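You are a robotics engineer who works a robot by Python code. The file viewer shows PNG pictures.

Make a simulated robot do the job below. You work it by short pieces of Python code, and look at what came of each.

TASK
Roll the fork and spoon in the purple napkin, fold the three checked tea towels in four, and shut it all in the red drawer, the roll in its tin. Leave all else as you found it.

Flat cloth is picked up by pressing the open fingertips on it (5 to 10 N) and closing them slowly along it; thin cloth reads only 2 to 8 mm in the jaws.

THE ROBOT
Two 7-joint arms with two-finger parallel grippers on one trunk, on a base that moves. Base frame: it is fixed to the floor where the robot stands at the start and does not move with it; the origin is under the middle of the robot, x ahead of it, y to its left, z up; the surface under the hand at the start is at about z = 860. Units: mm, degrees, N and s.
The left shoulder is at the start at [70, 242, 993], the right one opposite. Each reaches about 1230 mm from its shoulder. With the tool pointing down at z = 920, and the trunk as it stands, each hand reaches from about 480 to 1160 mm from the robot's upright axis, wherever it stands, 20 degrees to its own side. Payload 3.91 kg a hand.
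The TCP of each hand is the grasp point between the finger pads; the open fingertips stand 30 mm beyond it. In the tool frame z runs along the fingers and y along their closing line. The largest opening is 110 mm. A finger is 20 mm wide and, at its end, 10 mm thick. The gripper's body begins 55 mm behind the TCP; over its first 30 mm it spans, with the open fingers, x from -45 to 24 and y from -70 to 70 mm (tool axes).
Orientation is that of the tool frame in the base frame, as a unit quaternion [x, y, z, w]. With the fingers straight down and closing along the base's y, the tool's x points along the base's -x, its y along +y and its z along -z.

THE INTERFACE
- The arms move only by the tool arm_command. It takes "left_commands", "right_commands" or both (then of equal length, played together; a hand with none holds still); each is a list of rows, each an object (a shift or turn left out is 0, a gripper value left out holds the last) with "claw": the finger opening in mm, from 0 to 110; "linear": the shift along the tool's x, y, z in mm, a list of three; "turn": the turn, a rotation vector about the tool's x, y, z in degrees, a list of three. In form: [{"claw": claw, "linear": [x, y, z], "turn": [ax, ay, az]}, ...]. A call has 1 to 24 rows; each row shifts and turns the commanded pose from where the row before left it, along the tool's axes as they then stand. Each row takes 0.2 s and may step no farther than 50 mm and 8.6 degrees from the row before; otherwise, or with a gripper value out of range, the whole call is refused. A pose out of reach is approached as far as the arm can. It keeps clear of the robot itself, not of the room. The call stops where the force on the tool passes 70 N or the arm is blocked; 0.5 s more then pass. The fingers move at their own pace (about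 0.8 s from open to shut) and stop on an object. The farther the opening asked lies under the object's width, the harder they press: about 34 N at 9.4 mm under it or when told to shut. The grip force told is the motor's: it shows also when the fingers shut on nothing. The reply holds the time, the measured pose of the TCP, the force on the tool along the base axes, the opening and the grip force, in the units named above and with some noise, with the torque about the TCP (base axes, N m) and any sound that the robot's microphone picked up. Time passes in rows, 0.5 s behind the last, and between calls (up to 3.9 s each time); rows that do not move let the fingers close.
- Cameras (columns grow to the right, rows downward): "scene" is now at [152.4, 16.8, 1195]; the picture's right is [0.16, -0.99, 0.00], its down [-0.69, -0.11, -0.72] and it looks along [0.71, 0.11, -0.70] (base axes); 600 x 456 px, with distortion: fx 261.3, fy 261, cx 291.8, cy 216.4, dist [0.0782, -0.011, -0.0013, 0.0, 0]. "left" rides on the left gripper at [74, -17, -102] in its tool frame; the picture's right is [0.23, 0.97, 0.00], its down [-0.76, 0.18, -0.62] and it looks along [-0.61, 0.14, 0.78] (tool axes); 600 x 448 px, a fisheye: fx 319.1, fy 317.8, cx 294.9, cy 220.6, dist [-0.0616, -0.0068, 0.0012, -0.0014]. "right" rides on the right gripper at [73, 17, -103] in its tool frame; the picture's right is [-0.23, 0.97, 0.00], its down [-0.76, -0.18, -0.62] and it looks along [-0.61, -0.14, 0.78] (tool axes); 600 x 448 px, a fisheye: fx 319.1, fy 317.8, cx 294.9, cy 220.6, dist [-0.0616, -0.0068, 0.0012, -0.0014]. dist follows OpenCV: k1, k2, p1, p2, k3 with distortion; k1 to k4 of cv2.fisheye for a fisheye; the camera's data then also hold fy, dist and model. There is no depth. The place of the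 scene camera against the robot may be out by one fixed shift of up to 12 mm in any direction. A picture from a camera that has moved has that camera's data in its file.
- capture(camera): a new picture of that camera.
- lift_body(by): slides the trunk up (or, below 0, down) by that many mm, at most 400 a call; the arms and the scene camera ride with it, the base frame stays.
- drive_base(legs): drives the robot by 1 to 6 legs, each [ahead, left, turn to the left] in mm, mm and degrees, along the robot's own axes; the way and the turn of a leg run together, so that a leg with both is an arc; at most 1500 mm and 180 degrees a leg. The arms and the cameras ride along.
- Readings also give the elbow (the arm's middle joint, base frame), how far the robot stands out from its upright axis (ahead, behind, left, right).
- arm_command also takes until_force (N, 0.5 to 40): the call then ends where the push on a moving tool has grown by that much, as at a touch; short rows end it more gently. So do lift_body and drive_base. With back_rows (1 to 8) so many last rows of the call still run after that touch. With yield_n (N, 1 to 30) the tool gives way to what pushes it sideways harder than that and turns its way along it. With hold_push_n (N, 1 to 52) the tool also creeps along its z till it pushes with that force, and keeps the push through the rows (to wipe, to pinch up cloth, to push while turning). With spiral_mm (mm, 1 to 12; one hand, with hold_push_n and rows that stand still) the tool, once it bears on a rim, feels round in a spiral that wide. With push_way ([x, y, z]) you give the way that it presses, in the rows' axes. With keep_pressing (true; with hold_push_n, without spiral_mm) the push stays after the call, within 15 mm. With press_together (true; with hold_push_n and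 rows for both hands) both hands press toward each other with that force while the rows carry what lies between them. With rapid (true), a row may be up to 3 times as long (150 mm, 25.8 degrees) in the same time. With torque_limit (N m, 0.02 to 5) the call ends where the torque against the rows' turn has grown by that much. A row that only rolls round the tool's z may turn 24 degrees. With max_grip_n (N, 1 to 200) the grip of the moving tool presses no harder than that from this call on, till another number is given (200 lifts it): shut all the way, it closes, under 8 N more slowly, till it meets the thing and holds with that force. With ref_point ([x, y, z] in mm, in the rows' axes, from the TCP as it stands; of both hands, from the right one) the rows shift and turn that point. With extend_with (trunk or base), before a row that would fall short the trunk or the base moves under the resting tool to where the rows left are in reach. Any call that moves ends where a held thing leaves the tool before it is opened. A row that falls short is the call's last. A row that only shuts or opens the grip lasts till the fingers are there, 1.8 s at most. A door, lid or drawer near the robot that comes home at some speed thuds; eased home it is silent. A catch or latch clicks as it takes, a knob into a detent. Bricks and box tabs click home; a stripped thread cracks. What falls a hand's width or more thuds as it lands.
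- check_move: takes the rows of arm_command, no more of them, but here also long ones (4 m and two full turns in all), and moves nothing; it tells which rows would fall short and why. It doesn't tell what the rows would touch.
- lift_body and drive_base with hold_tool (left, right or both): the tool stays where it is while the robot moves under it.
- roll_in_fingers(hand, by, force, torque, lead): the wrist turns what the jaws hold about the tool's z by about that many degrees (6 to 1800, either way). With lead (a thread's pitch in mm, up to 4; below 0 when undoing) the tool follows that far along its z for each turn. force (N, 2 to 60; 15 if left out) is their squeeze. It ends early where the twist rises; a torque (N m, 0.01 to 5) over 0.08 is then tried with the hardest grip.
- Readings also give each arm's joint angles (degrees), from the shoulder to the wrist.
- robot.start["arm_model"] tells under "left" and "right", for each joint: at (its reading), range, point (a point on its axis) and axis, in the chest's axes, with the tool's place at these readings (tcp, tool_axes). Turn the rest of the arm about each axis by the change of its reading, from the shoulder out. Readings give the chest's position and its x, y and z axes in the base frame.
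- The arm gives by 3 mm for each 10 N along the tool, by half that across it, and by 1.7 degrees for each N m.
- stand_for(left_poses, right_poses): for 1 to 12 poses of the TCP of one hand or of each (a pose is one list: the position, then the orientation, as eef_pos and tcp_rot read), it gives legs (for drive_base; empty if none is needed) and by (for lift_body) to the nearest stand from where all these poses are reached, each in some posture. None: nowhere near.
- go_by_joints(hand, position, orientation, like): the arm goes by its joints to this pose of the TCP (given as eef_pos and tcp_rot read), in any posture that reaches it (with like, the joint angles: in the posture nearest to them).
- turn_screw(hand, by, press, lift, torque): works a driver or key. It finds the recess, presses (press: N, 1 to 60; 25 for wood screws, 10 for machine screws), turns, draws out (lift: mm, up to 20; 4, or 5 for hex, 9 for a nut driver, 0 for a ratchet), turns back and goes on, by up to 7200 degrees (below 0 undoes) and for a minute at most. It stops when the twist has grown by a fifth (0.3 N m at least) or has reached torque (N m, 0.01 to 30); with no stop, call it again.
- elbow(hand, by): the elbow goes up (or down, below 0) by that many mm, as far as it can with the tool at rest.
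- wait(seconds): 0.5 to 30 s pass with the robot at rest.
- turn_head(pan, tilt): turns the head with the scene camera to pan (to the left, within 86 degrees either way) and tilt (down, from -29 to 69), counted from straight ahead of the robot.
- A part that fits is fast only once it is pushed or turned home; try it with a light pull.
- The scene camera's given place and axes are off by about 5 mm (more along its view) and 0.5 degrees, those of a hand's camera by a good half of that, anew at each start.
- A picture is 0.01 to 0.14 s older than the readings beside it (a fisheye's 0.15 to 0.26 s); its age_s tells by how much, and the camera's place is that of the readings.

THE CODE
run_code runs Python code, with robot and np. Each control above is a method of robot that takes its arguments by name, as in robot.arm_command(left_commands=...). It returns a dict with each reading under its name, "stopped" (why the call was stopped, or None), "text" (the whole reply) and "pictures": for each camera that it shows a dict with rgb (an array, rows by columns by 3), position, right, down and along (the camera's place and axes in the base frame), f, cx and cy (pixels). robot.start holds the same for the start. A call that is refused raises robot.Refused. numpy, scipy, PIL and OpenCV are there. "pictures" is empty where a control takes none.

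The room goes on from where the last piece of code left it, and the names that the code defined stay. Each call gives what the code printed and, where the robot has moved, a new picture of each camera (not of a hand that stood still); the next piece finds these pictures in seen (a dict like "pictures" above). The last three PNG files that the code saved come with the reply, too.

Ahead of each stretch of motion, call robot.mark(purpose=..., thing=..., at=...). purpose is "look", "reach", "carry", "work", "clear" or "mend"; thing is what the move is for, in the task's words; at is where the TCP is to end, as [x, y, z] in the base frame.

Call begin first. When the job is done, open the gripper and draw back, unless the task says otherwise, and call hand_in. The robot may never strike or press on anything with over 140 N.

Request:
begin()

```text
The code runs in /workdir/runs/start0.
time: 0.0
left_eef_pos: [699.7, 546.2, 921.3]
left_tcp_rot: [0.0, 1.0, -0.001, -0.001]
left_force: [0.0, 0.0, 0.0]
left_wrist_torque: [0.0, 0.0, 0.0]
left_width: 110.0
left_gripper_force: 0.0
left_joint angles: [106.7, 74.6, -96.2, 103.7, 96.4, -98.2, 29.3]
left_elbow: [243.0, 754.1, 1040.0]
right_eef_pos: [709.6, -208.7, 994.3]
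right_tcp_rot: [0.0, 1.0, -0.001, 0.0]
right_force: [0.0, 0.0, 0.0]
right_wrist_torque: [0.0, 0.0, 0.0]
right_width: 110.0
right_gripper_force: 0.0
right_joint angles: [109.6, 49.0, -92.8, 109.6, -74.2, 96.8, -118.8]
right_elbow: [431.0, -627.0, 1120.0]
trunk travel left (down, up): [-438.0, 502.0]
robot x, y, heading: [2.3, -0.4, -0.0]
stands out: [770.0, 270.0, 840.0, 710.0]
chest position: [8.3, 1.7, 992.2]
chest axes: [[1.0, -0.0001, -0.0084], [0.0001, 1.0, -0.0017], [0.0084, 0.0017, 1.0]]
head pan, tilt: [9.1, 43.7]
at 0 s; pictures: scene, right, left
```

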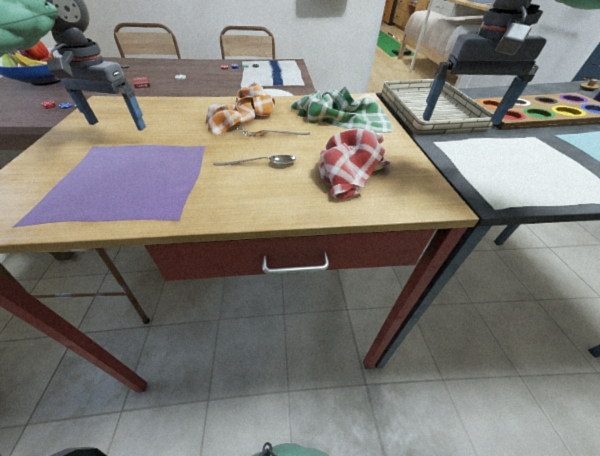

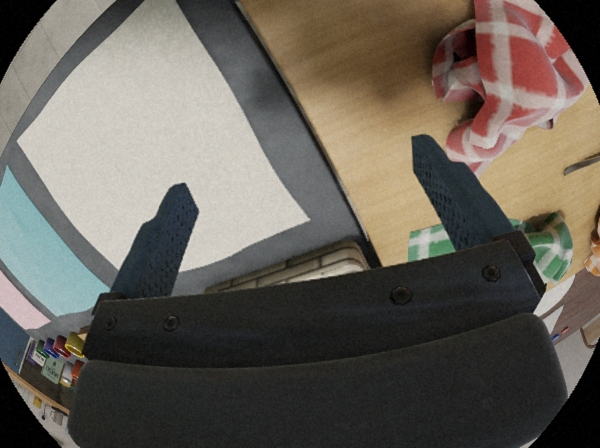

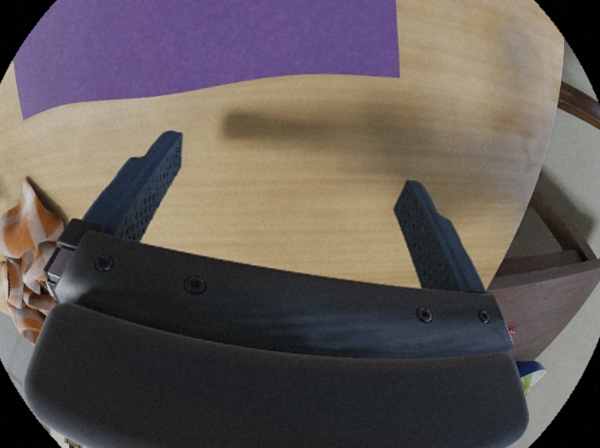

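```python
import numpy as np, cv2, json
from PIL import Image
s=robot.start
print(s.keys())
for k,v in s['pictures'].items():
    print(k,{a:b for a,b in v.items() if a!='rgb'})
print(s['arm_model'])
print(s['text'])
im=s['pictures']['scene']['rgb']
Image.fromarray(im).resize((1800,1368),Image.LANCZOS).save('s0.png')
```

```text
dict_keys(['stopped', 'text', 'time', 'left_eef_pos', 'left_tcp_rot', 'left_force', 'left_wrist_torque', 'left_width', 'left_gripper_force', 'left_joint angles', 'left_elbow', 'right_eef_pos', 'right_tcp_rot', 'right_force', 'right_wrist_torque', 'right_width', 'right_gripper_force', 'right_joint angles', 'right_elbow', 'trunk travel left (down, up)', 'robot x, y, heading', 'stands out', 'chest position', 'chest axes', 'head pan, tilt', 'pictures', 'arm_model'])
scene {'position': array([ 152.4,   16.8, 1195. ]), 'right': array([ 1.574e-01, -9.875e-01,  4.000e-04]), 'down': array([-0.6879, -0.11  , -0.7174]), 'along': array([ 0.7085,  0.1126, -0.6967]), 'f': 261.3, 'cx': 291.8, 'cy': 216.4, 'fy': 261.0, 'dist': array([ 0.0782, -0.011 , -0.0013,  0.    ,  0.    ]), 'model': 'radial', 'age_s': 0.033}
right {'position': array([ 636.3, -190.8, 1096.6]), 'right': array([ 0.2289,  0.9734, -0.0013]), 'down': array([ 0.762 , -0.1783,  0.6225]), 'along': array([ 0.6057, -0.1435, -0.7826]), 'f': 319.1, 'cx': 294.9, 'cy': 220.6, 'fy': 317.8, 'dist': array([-0.0616, -0.0068,  0.0012, -0.0014]), 'model': 'fisheye', 'age_s': 0.239}
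left {'position': array([ 626.5,  528.8, 1023.8]), 'right': array([-0.2262,  0.9741,  0.    ]), 'down': array([0.7632, 0.1772, 0.6214]), 'along': array([ 0.6053,  0.1406, -0.7835]), 'f': 319.1, 'cx': 294.9, 'cy': 220.6, 'fy': 317.8, 'dist': array([-0.0616, -0.0068,  0.0012, -0.0014]), 'model': 'fisheye', 'age_s': 0.226}
{'left': {'at': [106.66, 74.6, -96.21, 103.7, 96.42, -98.21, 29.34], 'range': [[-66.0, 170.0], [-23.0, 147.0], [-147.0, 147.0], [2.0, 144.0], [-164.0, 164.0], [-115.0, 115.0], [-172.0, 172.0]], 'point': [[61.7, 154.1, 1.5], [61.7, 240.8, 1.7], [102.8, 397.2, 14.6], [234.0, 752.3, 51.5], [389.0, 707.2, 80.7], [681.2, 542.6, 133.1], [682.0, 542.7, 78.2]], 'axis': [[0.0, -1.0, -0.0017], [-0.2947, -0.0017, 0.9556], [-0.2537, -0.964, -0.0799], [0.1933, 0.0304, -0.9807], [-0.8607, 0.4851, -0.1546], [-0.4896, -0.8719, -0.0096], [-0.0151, -0.0025, 0.9999]], 'slides': [False, False, False, False, False, False, False], 'tcp': [684.1, 543.1, -56.8], 'tool_axes': [[-0.9999, -0.0003, -0.0151], [-0.0003, 1.0, 0.0025], [0.0151, 0.0025, -0.9999]]}, 'right': {'at': [109.6, 49.04, -92.77, 109.62, -74.2, 96.76, -118.76], 'range': [[-66.0, 170.0], [-23.0, 147.0], [-147.0, 147.0], [2.0, 144.0], [-164.0, 164.0], [-115.0, 115.0], [-172.0, 172.0]], 'point': [[61.7, -157.6, 1.0], [61.7, -244.2, 0.8], [161.6, -366.8, 37.1], [421.6, -628.5, 129.8], [528.2, -507.8, 160.6], [689.9, -212.5, 203.7], [690.7, -212.4, 148.7]], 'axis': [[0.0, -1.0, -0.0017], [0.3433, 0.0016, -0.9392], [0.6157, -0.7556, 0.2237], [-0.3086, 0.03, 0.9507], [0.4762, 0.8701, 0.1271], [-0.8763, 0.4815, -0.0132], [0.0161, 0.002, -0.9999]], 'slides': [False, False, False, False, False, False, False], 'tcp': [692.9, -212.1, 13.7], 'tool_axes': [[-0.9999, 0.0005, -0.0161], [0.0005, 1.0, 0.002], [0.0161, 0.002, -0.9999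]]}}
time: 0.0
left_eef_pos: [699.7, 546.2, 921.3]
left_tcp_rot: [0.0, 1.0, -0.001, -0.001]
left_force: [0.0, 0.0, 0.0]
left_wrist_torque: [0.0, 0.0, 0.0]
left_width: 110.0
left_gripper_force: 0.0
left_joint angles: [106.7, 74.6, -96.2, 103.7, 96.4, -98.2, 29.3]
left_elbow: [243.0, 754.1, 1040.0]
right_eef_pos: [709.6, -208.7, 994.3]
right_tcp_rot: [0.0, 1.0, -0.001, 0.0]
right_force: [0.0, 0.0, 0.0]
right_wrist_torque: [0.0, 0.0, 0.0]
right_width: 110.0
right_gripper_force: 0.0
right_joint angles: [109.6, 49.0, -92.8, 109.6, -74.2, 96.8, -118.8]
right_elbow: [431.0, -627.0, 1120.0]
trunk travel left (down, up): [-438.0, 502.0]
robot x, y, heading: [2.3, -0.4, -0.0]
stands out: [770.0, 270.0, 840.0, 710.0]
chest position: [8.3, 1.7, 992.2]
chest axes: [[1.0, -0.0001, -0.0084], [0.0001, 1.0, -0.0017], [0.0084, 0.0017, 1.0]]
head pan, tilt: [9.1, 43.7]
at 0 s; pictures: s0.png
```

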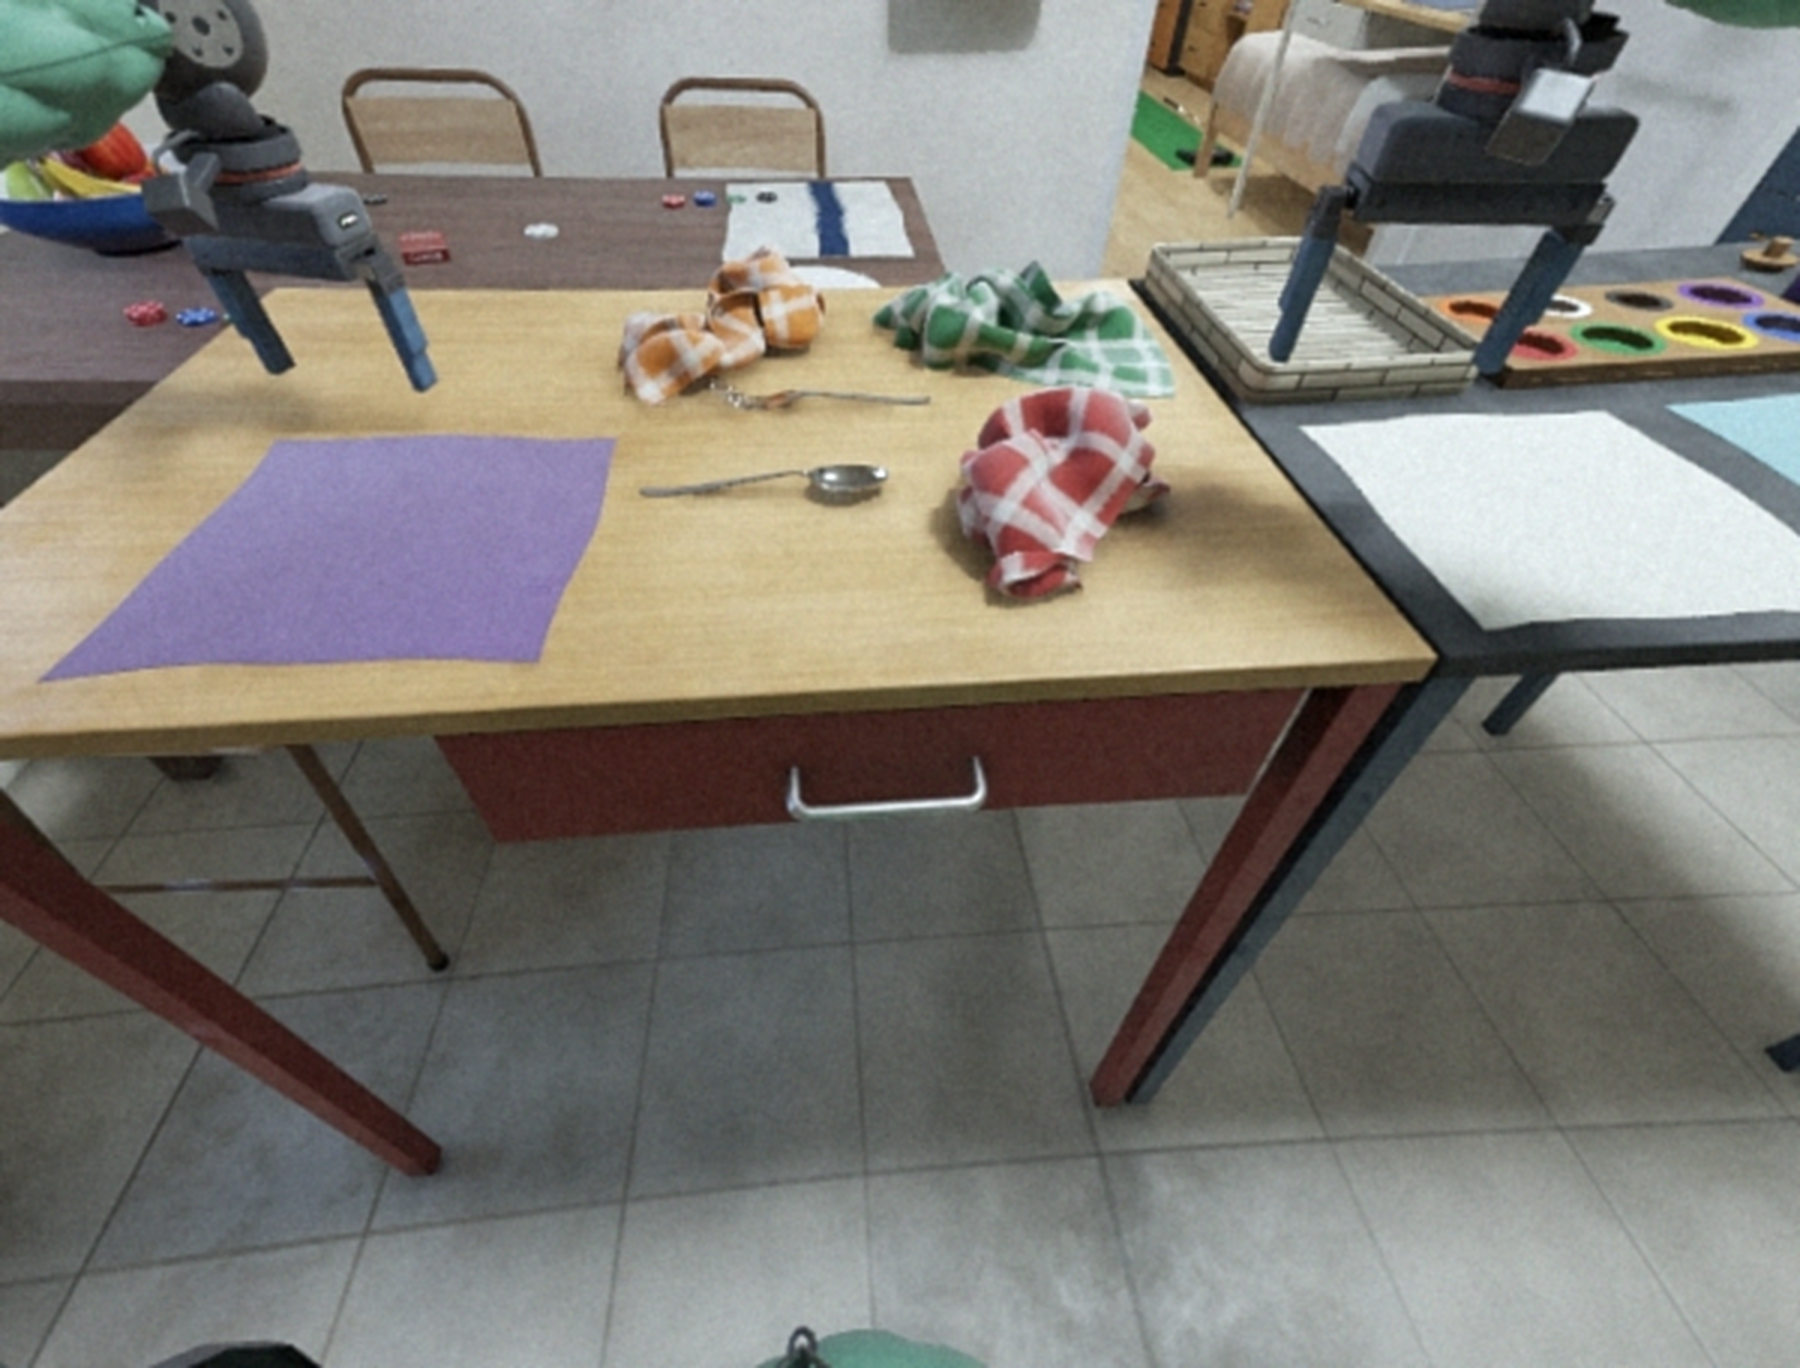

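```python
from scipy.spatial.transform import Rotation as R, Slerp
from PIL import ImageDraw
def ray(c,u,v):
    K=np.array([[c['f'],0,c['cx']],[0,c['fy'],c['cy']],[0,0,1.]])
    p=np.array([[[u,v]]],float)
    if c['model']=='fisheye':
        q=cv2.fisheye.undistortPoints(p,K,np.array(c['dist'],float))[0,0]
    else:
        q=cv2.undistortPointsIter(p,K,np.array(c['dist'],float),None,None,(3,50,1e-9))[0,0]
    d=q[0]*np.array(c['right'])+q[1]*np.array(c['down'])+np.array(c['along'])
    return d/np.linalg.norm(d)
def onz(c,u,v,z=860):
    d=ray(c,u,v);p=np.array(c['position']);return p+d*(z-p[2])/d[2]
def proj(c,P):
    P=np.atleast_2d(np.array(P,float))-np.array(c['position'])
    x=P@np.array(c['right']);y=P@np.array(c['down']);z=P@np.array(c['along'])
    k=c['dist']
    if c['model']=='fisheye':
        r=np.hypot(x,y)+1e-9;t=np.arctan2(r,z);td=t*(1+k[0]*t**2+k[1]*t**4+k[2]*t**6+k[3]*t**8)
        u=c['f']*td*x/r+c['cx'];v=c['fy']*td*y/r+c['cy'];bad=t>1.3
    else:
        zz=np.maximum(z,1e-3);a=x/zz;b=y/zz;r2=a*a+b*b;g=1+k[0]*r2+k[1]*r2**2+k[4]*r2**3
        u=c['f']*(a*g+2*k[2]*a*b+k[3]*(r2+2*a*a))+c['cx'];v=c['fy']*(b*g+k[2]*(r2+2*b*b)+2*k[3]*a*b)+c['cy'];bad=(z<=0)|(r2>3.5)
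    u=np.where(bad,-99,u);v=np.where(bad,-99,v)
    return np.stack([u,v],1)
def tri(obs):
    A=np.zeros((3,3));b=np.zeros(3)
    for c,u,v in obs:
        d=ray(c,u,v);M=np.eye(3)-np.outer(d,d);A+=M;b+=M@np.array(c['position'])
    p=np.linalg.solve(A,b)
    return p,[float(np.linalg.norm(np.cross(p-np.array(c['position']),ray(c,u,v)))) for c,u,v in obs]
def cap(name,n=6):
    ims=[]
    for i in range(n):
        r=robot.capture(camera=name);c=r['pictures'][name];ims.append(c['rgb'].astype(float))
    c=dict(c);c['rgb']=np.clip(np.mean(ims,0),0,255).astype(np.uint8);return c
def ortho(c,x0,x1,y0,y1,z=860,sc=1.5,fn=None,grid=50,gain=1.0):
    # up = +x, left = +y
    H=int((x1-x0)*sc);W=int((y1-y0)*sc)
    xs=x1-(np.arange(H)+.5)/sc;ys=y1-(np.arange(W)+.5)/sc
    X,Y=np.meshgrid(xs,ys,indexing='ij')
    uv=proj(c,np.stack([X.ravel(),Y.ravel(),np.full(X.size,z)],1)).astype(np.float32)
    o=cv2.remap(c['rgb'],uv[:,0].reshape(H,W),uv[:,1].reshape(H,W),cv2.INTER_CUBIC)
    o=np.clip(o*gain,0,255).astype(np.uint8)
    if fn:
        im=Image.fromarray(o);d=ImageDraw.Draw(im,'RGBA')
        if grid:
            for x in range(int(np.ceil(x0/grid)*grid),int(x1)+1,grid):
                d.line([(0,(x1-x)*sc),(W,(x1-x)*sc)],fill=(0,255,255,70));d.text((2,(x1-x)*sc+1),str(x),fill=(0,0,255,255))
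            for y in range(int(np.ceil(y0/grid)*grid),int(y1)+1,grid):
                d.line([((y1-y)*sc,0),((y1-y)*sc,H)],fill=(0,255,255,70));d.text(((y1-y)*sc+2,2),str(y),fill=(0,0,255,255))
        im.save(fn)
    return o
def crop(c,u0,v0,u1,v1,k=4,fn='crop.png',grid=20,gain=1.0):
    a=np.clip(c['rgb'][v0:v1,u0:u1]*gain,0,255).astype(np.uint8)
    im=Image.fromarray(a).resize(((u1-u0)*k,(v1-v0)*k),Image.BICUBIC);d=ImageDraw.Draw(im,'RGBA')
    if grid:
        for u in range(int(np.ceil(u0/grid)*grid),u1,grid):
            x=(u-u0+.5)*k;d.line([(x,0),(x,8)],fill=(0,255,255,255));d.text((x+2,8),str(u),fill=(0,255,255,255))
        for v in range(int(np.ceil(v0/grid)*grid),v1,grid):
            y=(v-v0+.5)*k;d.line([(0,y),(8,y)],fill=(0,255,255,255));d.text((10,y-4),str(v),fill=(0,255,255,255))
    im.save(fn)
S0=cap('scene',12);L0=cap('left',6);R0=cap('right',6)
ortho(S0,330,1050,-300,800,fn='o.png',sc=1.5)
crop(S0,190,70,410,210,k=7,fn='c.png')
print(robot.capture(camera='scene')['text'])
```

```text
taken
at 0 s; pictures: o.png, c.png
```

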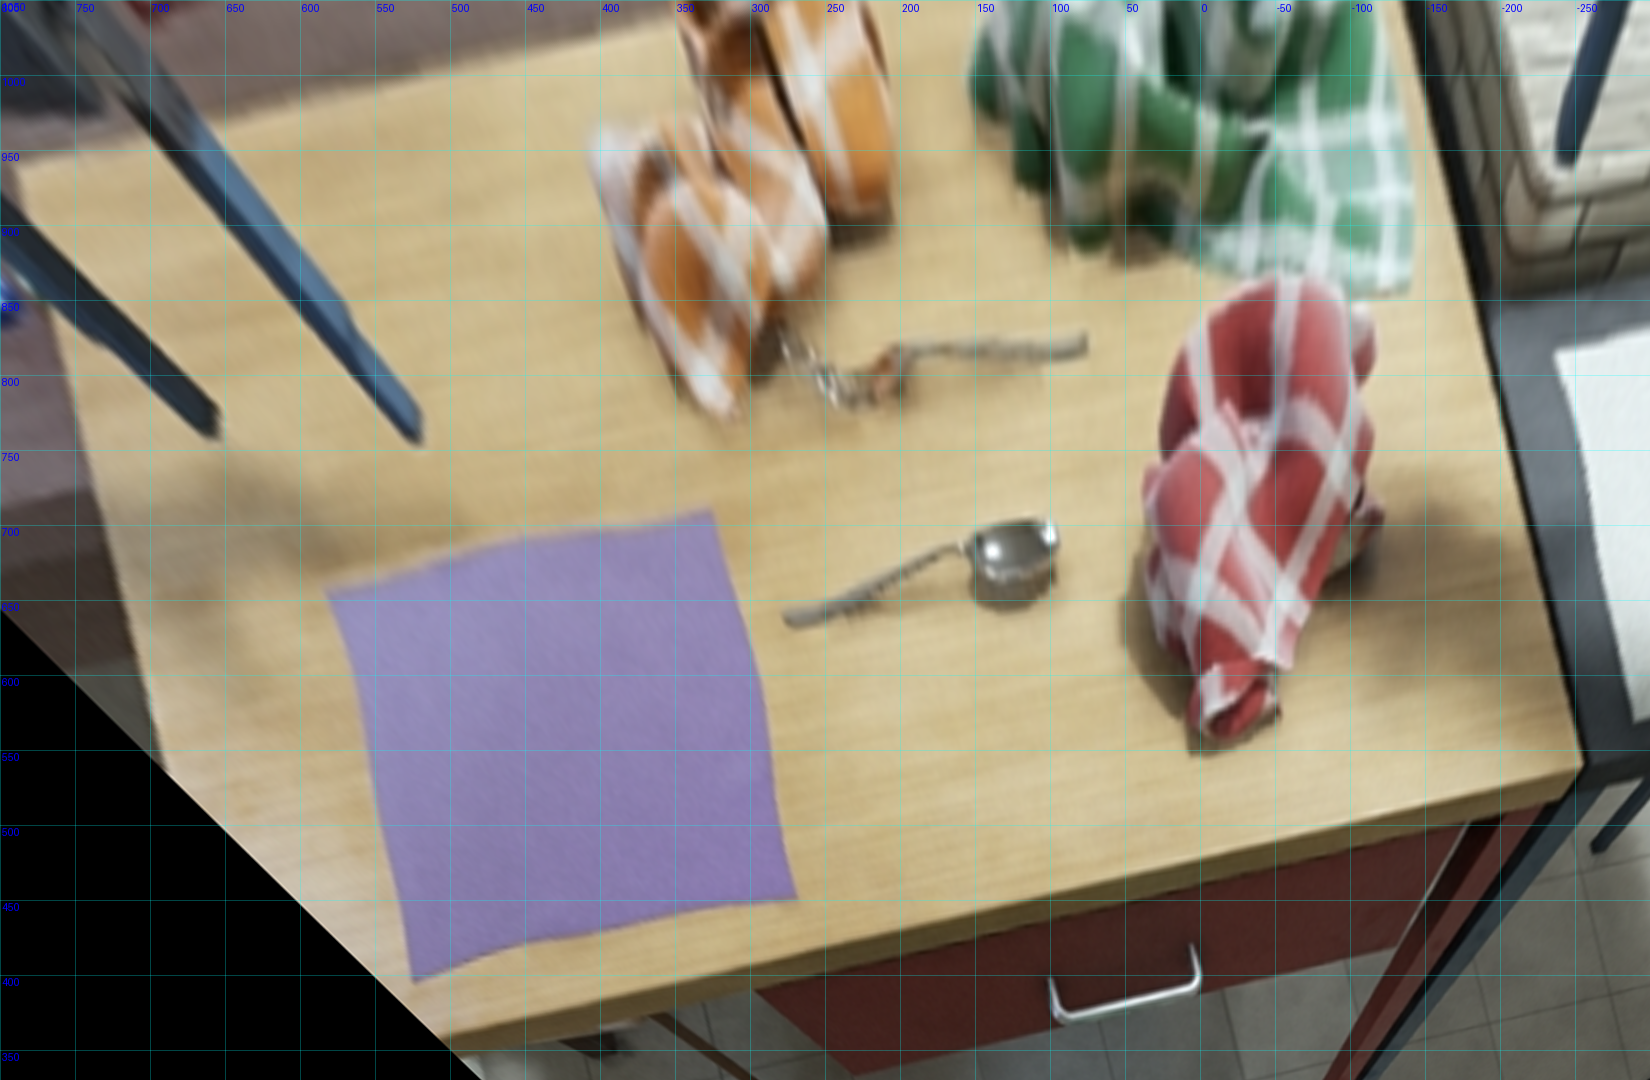

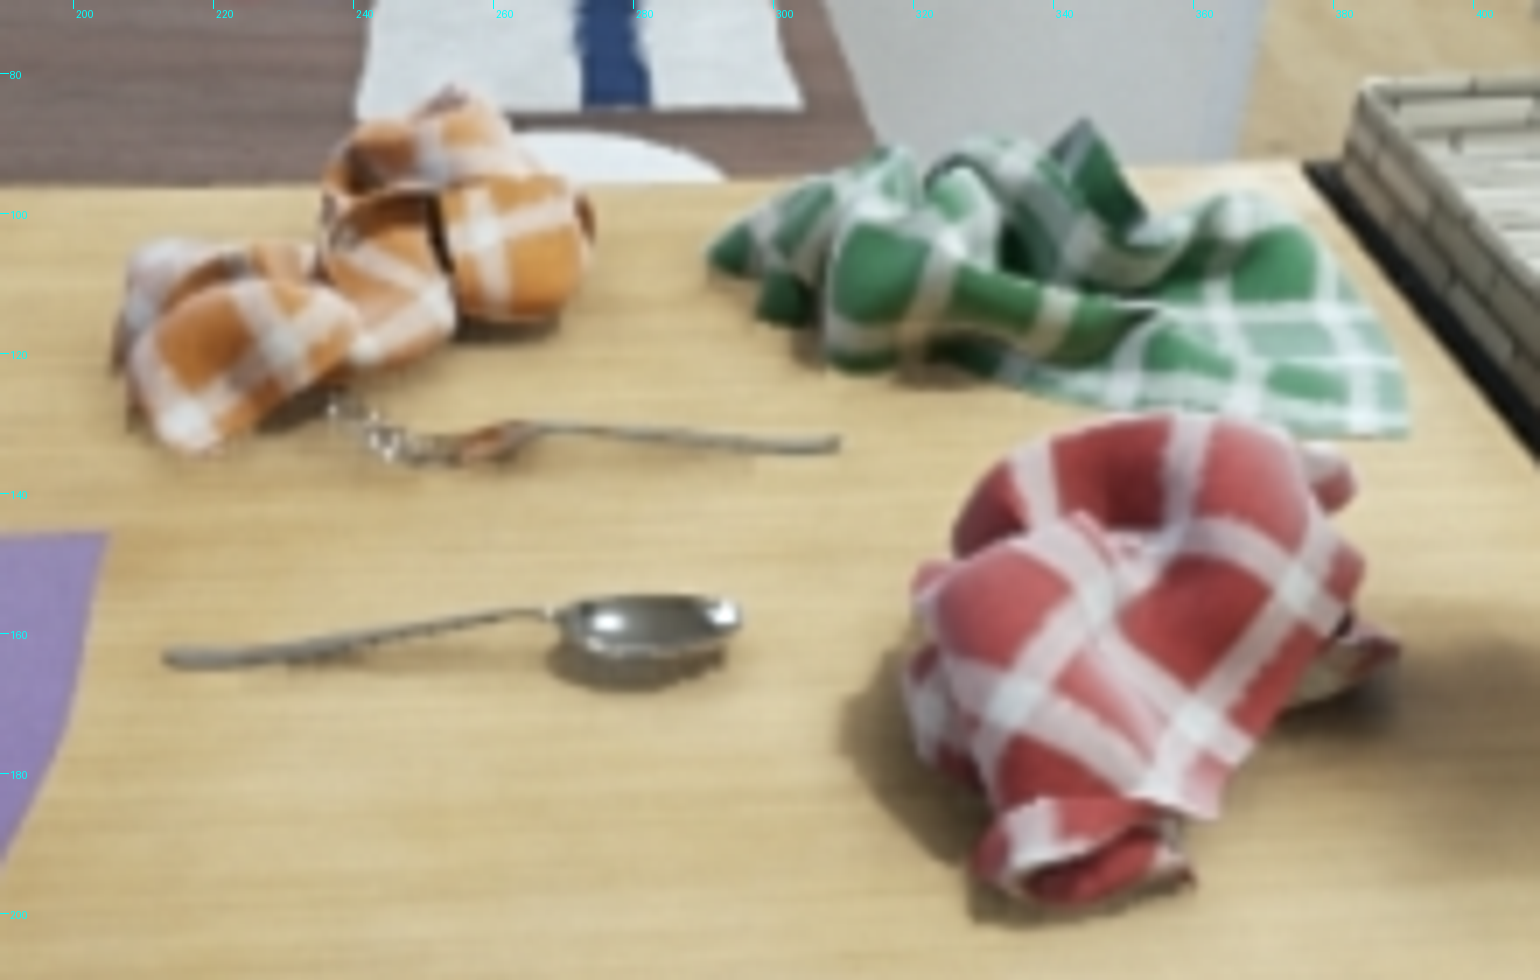

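```python
import time
AM=robot.start['arm_model']
def fk(h,q):
    m=AM[h];T=np.eye(4);pts=[]
    for i in range(7):
        p=np.array(m['point'][i]);a=np.array(m['axis'][i]);a=a/np.linalg.norm(a)
        pts.append(T[:3,:3]@p+T[:3,3])
        Ri=R.from_rotvec(a*np.radians(q[i]-m['at'][i])).as_matrix()
        Ti=np.eye(4);Ti[:3,:3]=Ri;Ti[:3,3]=p-Ri@p;T=T@Ti
    return T[:3,:3]@np.array(m['tcp'])+T[:3,3],T[:3,:3]@np.array(m['tool_axes']).T,pts
for e in (2,20,60,100,130,144):
    q=list(AM['left']['at']);q[3]=e
    p,Rm,pts=fk('left',q);print(e,np.linalg.norm(pts[5]-pts[1]))
for n,(u,v) in dict(FR=(479.5,219),FL=(0,244.5),BR=(376,92.7),BL=(90,95.5),mid=(240,231.5)).items():
    print(n,onz(S0,u,v).round(1))
crop(S0,0,130,300,300,k=5,fn='c1.png');crop(S0,250,130,550,300,k=5,fn='c2.png')
ortho(L0,560,1000,250,800,fn='o.png',sc=2)
```

```text
2 1041.1438683024478
20 1037.1113040765915
60 937.9853693771414
100 726.0148124980093
130 508.1378048825084
144 393.89941177397736
FR [ 538.3 -256.4  860. ]
FL [358.8 508.3 860. ]
BR [1139.9 -118.2  860. ]
BL [937.6 793.6 860. ]
mid [441.8 153.6 860. ]
at 0 s; pictures: c1.png, c2.png, o.png
```

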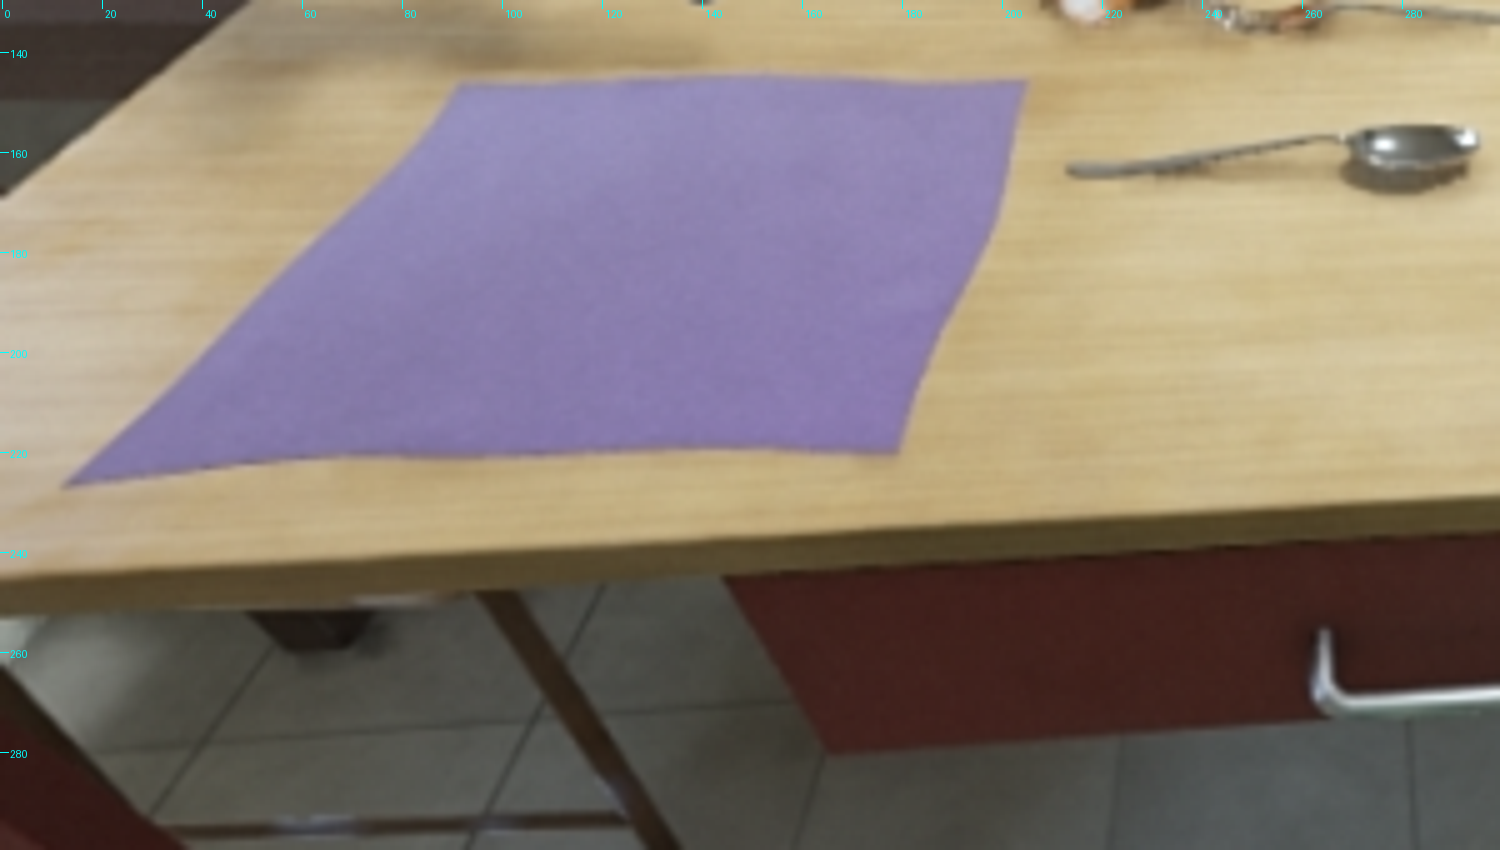

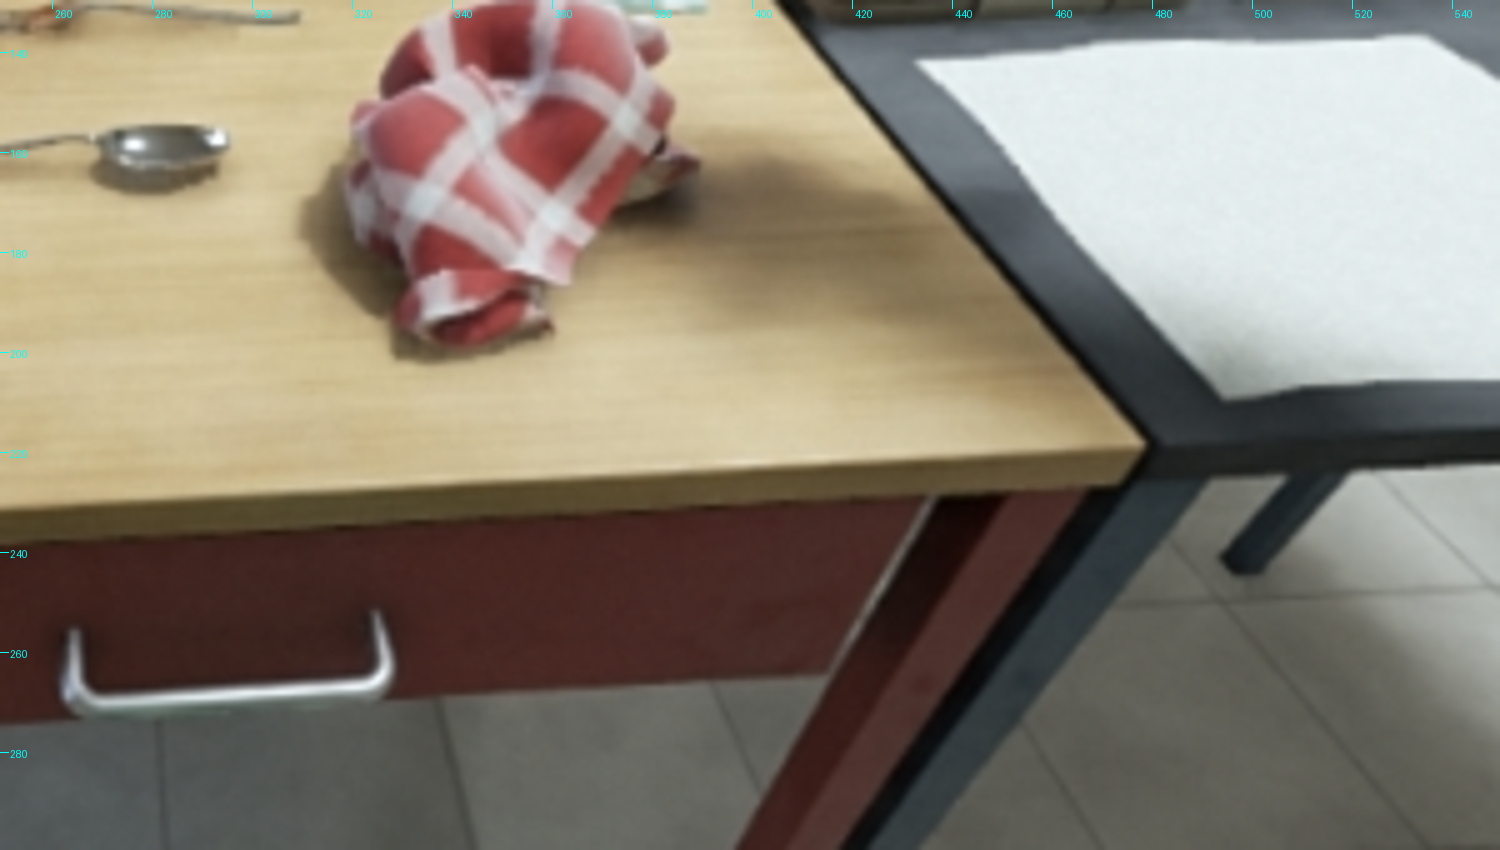

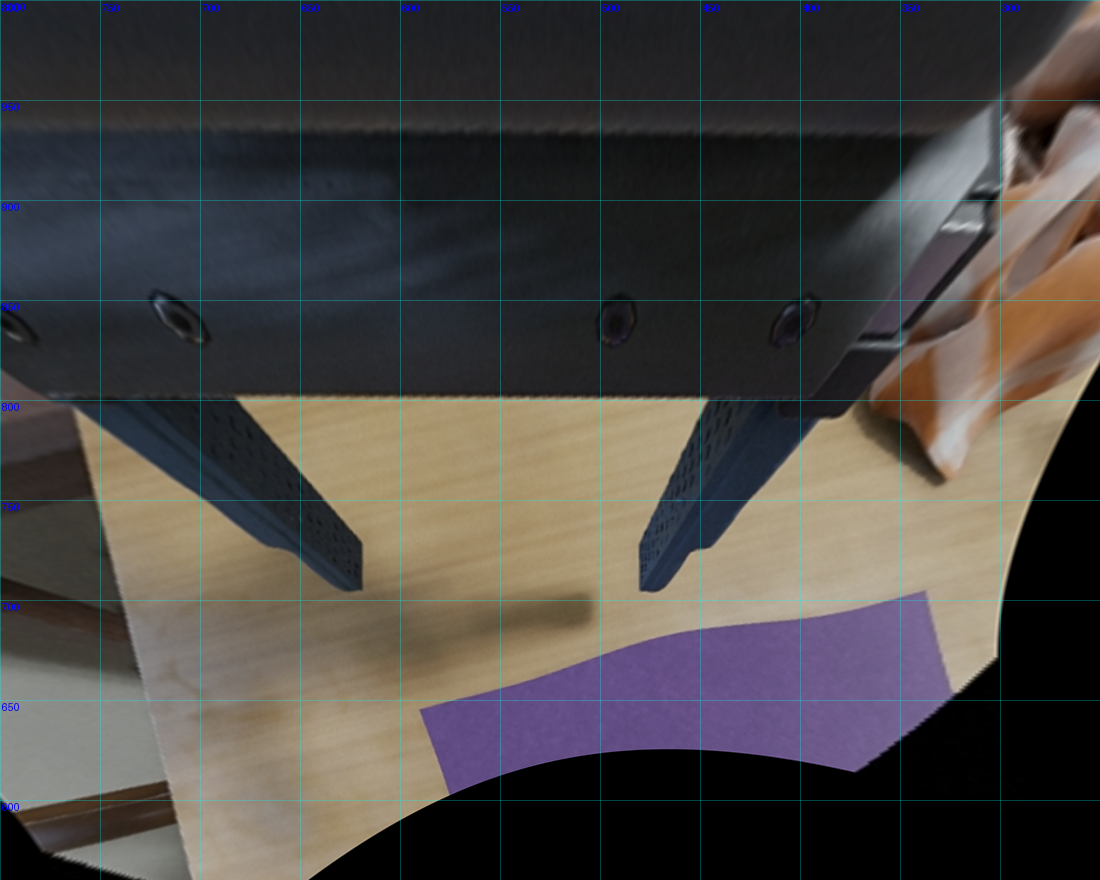

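```python
A=np.radians(13.2);EU=np.array([np.cos(A),np.sin(A),0]);EV=np.array([-np.sin(A),np.cos(A),0]);EZ=np.array([0,0,1.])
O=np.array([531.,-249.,0])
def W(u,v,z): return O+u*EU+v*EV+z*EZ
def T(p):
    p=np.array(p,float)-O;return np.array([p@EU,p@EV,p[2]])
ST=dict(robot.start)
def upd(r):
    global ST
    for k,v in r.items():
        if k not in('pictures',): ST[k]=v
    return r
def show(r=None):
    if r is not None and r.get('stopped'): print('STOPPED:',r['stopped'])
    for h in('left','right'):
        print(h,'T',T(ST[h+'_eef_pos']).round(1),'w',ST[h+'_width'],'g',ST[h+'_gripper_force'],'F',ST[h+'_force'],'q',np.round(ST[h+'_joint angles']).astype(int).tolist())
tgt=W(-450,480,0);print(tgt)
robot.mark(purpose='reach',thing='spoon',at=[700,200,1240])
r=upd(robot.lift_body(by=250));print(r['stopped'])
r=upd(robot.drive_base(legs=[[float(tgt[0]-2.3),float(tgt[1]+0.4),13.2]]));print(r['text'])
```

```text
[-16.71892395 115.55998183   0.        ]
None
time: 5.7
left_eef_pos: [524.4, 802.4, 1170.9]
left_tcp_rot: [-0.116, 0.993, -0.002, -0.001]
left_force: [-0.3, -0.2, 0.6]
left_wrist_torque: [0.02, -0.05, 0.01]
left_width: 110.0
left_gripper_force: 0.0
left_joint angles: [107.3, 74.7, -96.9, 104.0, 96.6, -98.1, 29.5]
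left_elbow: [31.0, 899.0, 1292.0]
right_eef_pos: [707.3, 69.7, 1244.5]
right_tcp_rot: [-0.115, 0.993, -0.002, -0.001]
right_force: [-0.1, 0.3, 0.2]
right_wrist_torque: [-0.05, 0.0, 0.01]
right_width: 110.0
right_gripper_force: 0.0
right_joint angles: [109.5, 49.2, -92.8, 109.9, -74.2, 96.8, -118.7]
right_elbow: [531.0, -404.0, 1370.0]
trunk travel left (down, up): [-689.0, 251.0]
robot x, y, heading: [-24.6, 110.1, 13.4]
stands out: [770.0, 270.0, 840.0, 710.0]
chest position: [-22.1, 115.2, 1243.1]
chest axes: [[0.9734, 0.2288, -0.0081], [-0.2288, 0.9735, -0.0033], [0.0072, 0.0051, 1.0]]
head pan, tilt: [9.1, 43.7]
at 6 s; pictures: scene, right, left
```

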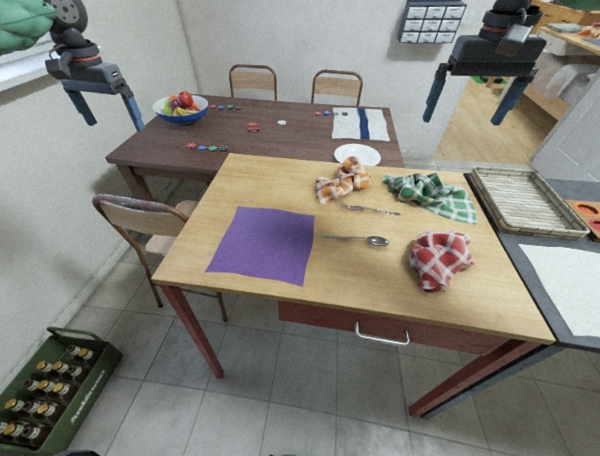

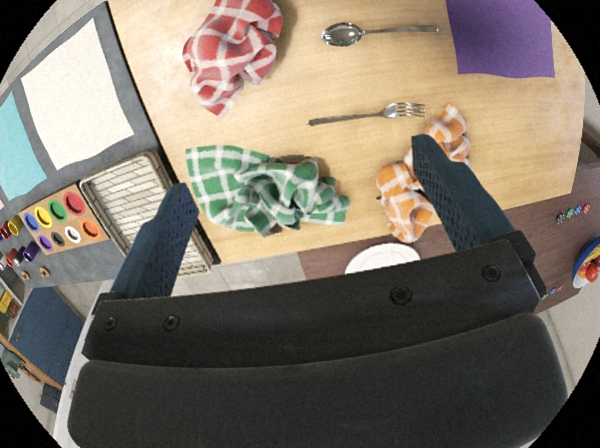

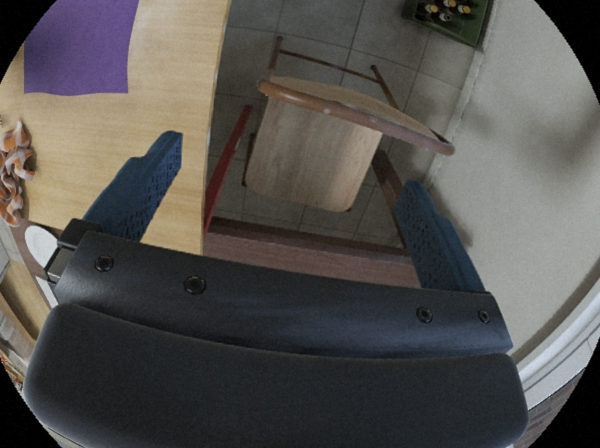

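```python
def tortho(c,u0,u1,v0,v1,z=860,sc=2,fn=None,grid=50,gain=1.0,marks=()):
    H=int((u1-u0)*sc);Wd=int((v1-v0)*sc)
    us=u1-(np.arange(H)+.5)/sc;vs=v1-(np.arange(Wd)+.5)/sc
    U,V=np.meshgrid(us,vs,indexing='ij')
    P=O+U.reshape(-1,1)*EU+V.reshape(-1,1)*EV+z*EZ
    uv=proj(c,P).astype(np.float32)
    o=cv2.remap(c['rgb'],uv[:,0].reshape(H,Wd),uv[:,1].reshape(H,Wd),cv2.INTER_CUBIC)
    o=np.clip(o*gain,0,255).astype(np.uint8)
    if fn:
        im=Image.fromarray(o);d=ImageDraw.Draw(im,'RGBA')
        if grid:
            for x in range(int(np.ceil(u0/grid)*grid),int(u1)+1,grid):
                d.line([(0,(u1-x)*sc),(Wd,(u1-x)*sc)],fill=(0,255,255,70));d.text((2,(u1-x)*sc+1),str(x),fill=(0,0,255,255))
            for y in range(int(np.ceil(v0/grid)*grid),int(v1)+1,grid):
                d.line([((v1-y)*sc,0),((v1-y)*sc,H)],fill=(0,255,255,70));d.text(((v1-y)*sc+2,2),str(y),fill=(0,0,255,255))
        for m in marks:
            x=(v1-m[1])*sc;y=(u1-m[0])*sc;d.ellipse([x-4,y-4,x+4,y+4],outline=(255,0,255,255),width=2)
        im.save(fn)
    return o
S1=cap('scene',12);L1=cap('left',6);R1=cap('right',8)
tortho(S1,-50,650,-50,980,fn='o1.png',sc=1.6)
tortho(R1,-50,650,-50,980,fn='o2.png',sc=1.6)
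crop(R1,170,0,490,250,k=5,fn='c.png')
print('wall',[T(onz(L1,*p,z=0)).round() for p in [(490,25),(462,115)]])
```

```text
wall [array([-135., 1823.,    0.]), array([ 359., 1843.,   -0.])]
at 6 s; pictures: o1.png, o2.png, c.png
```

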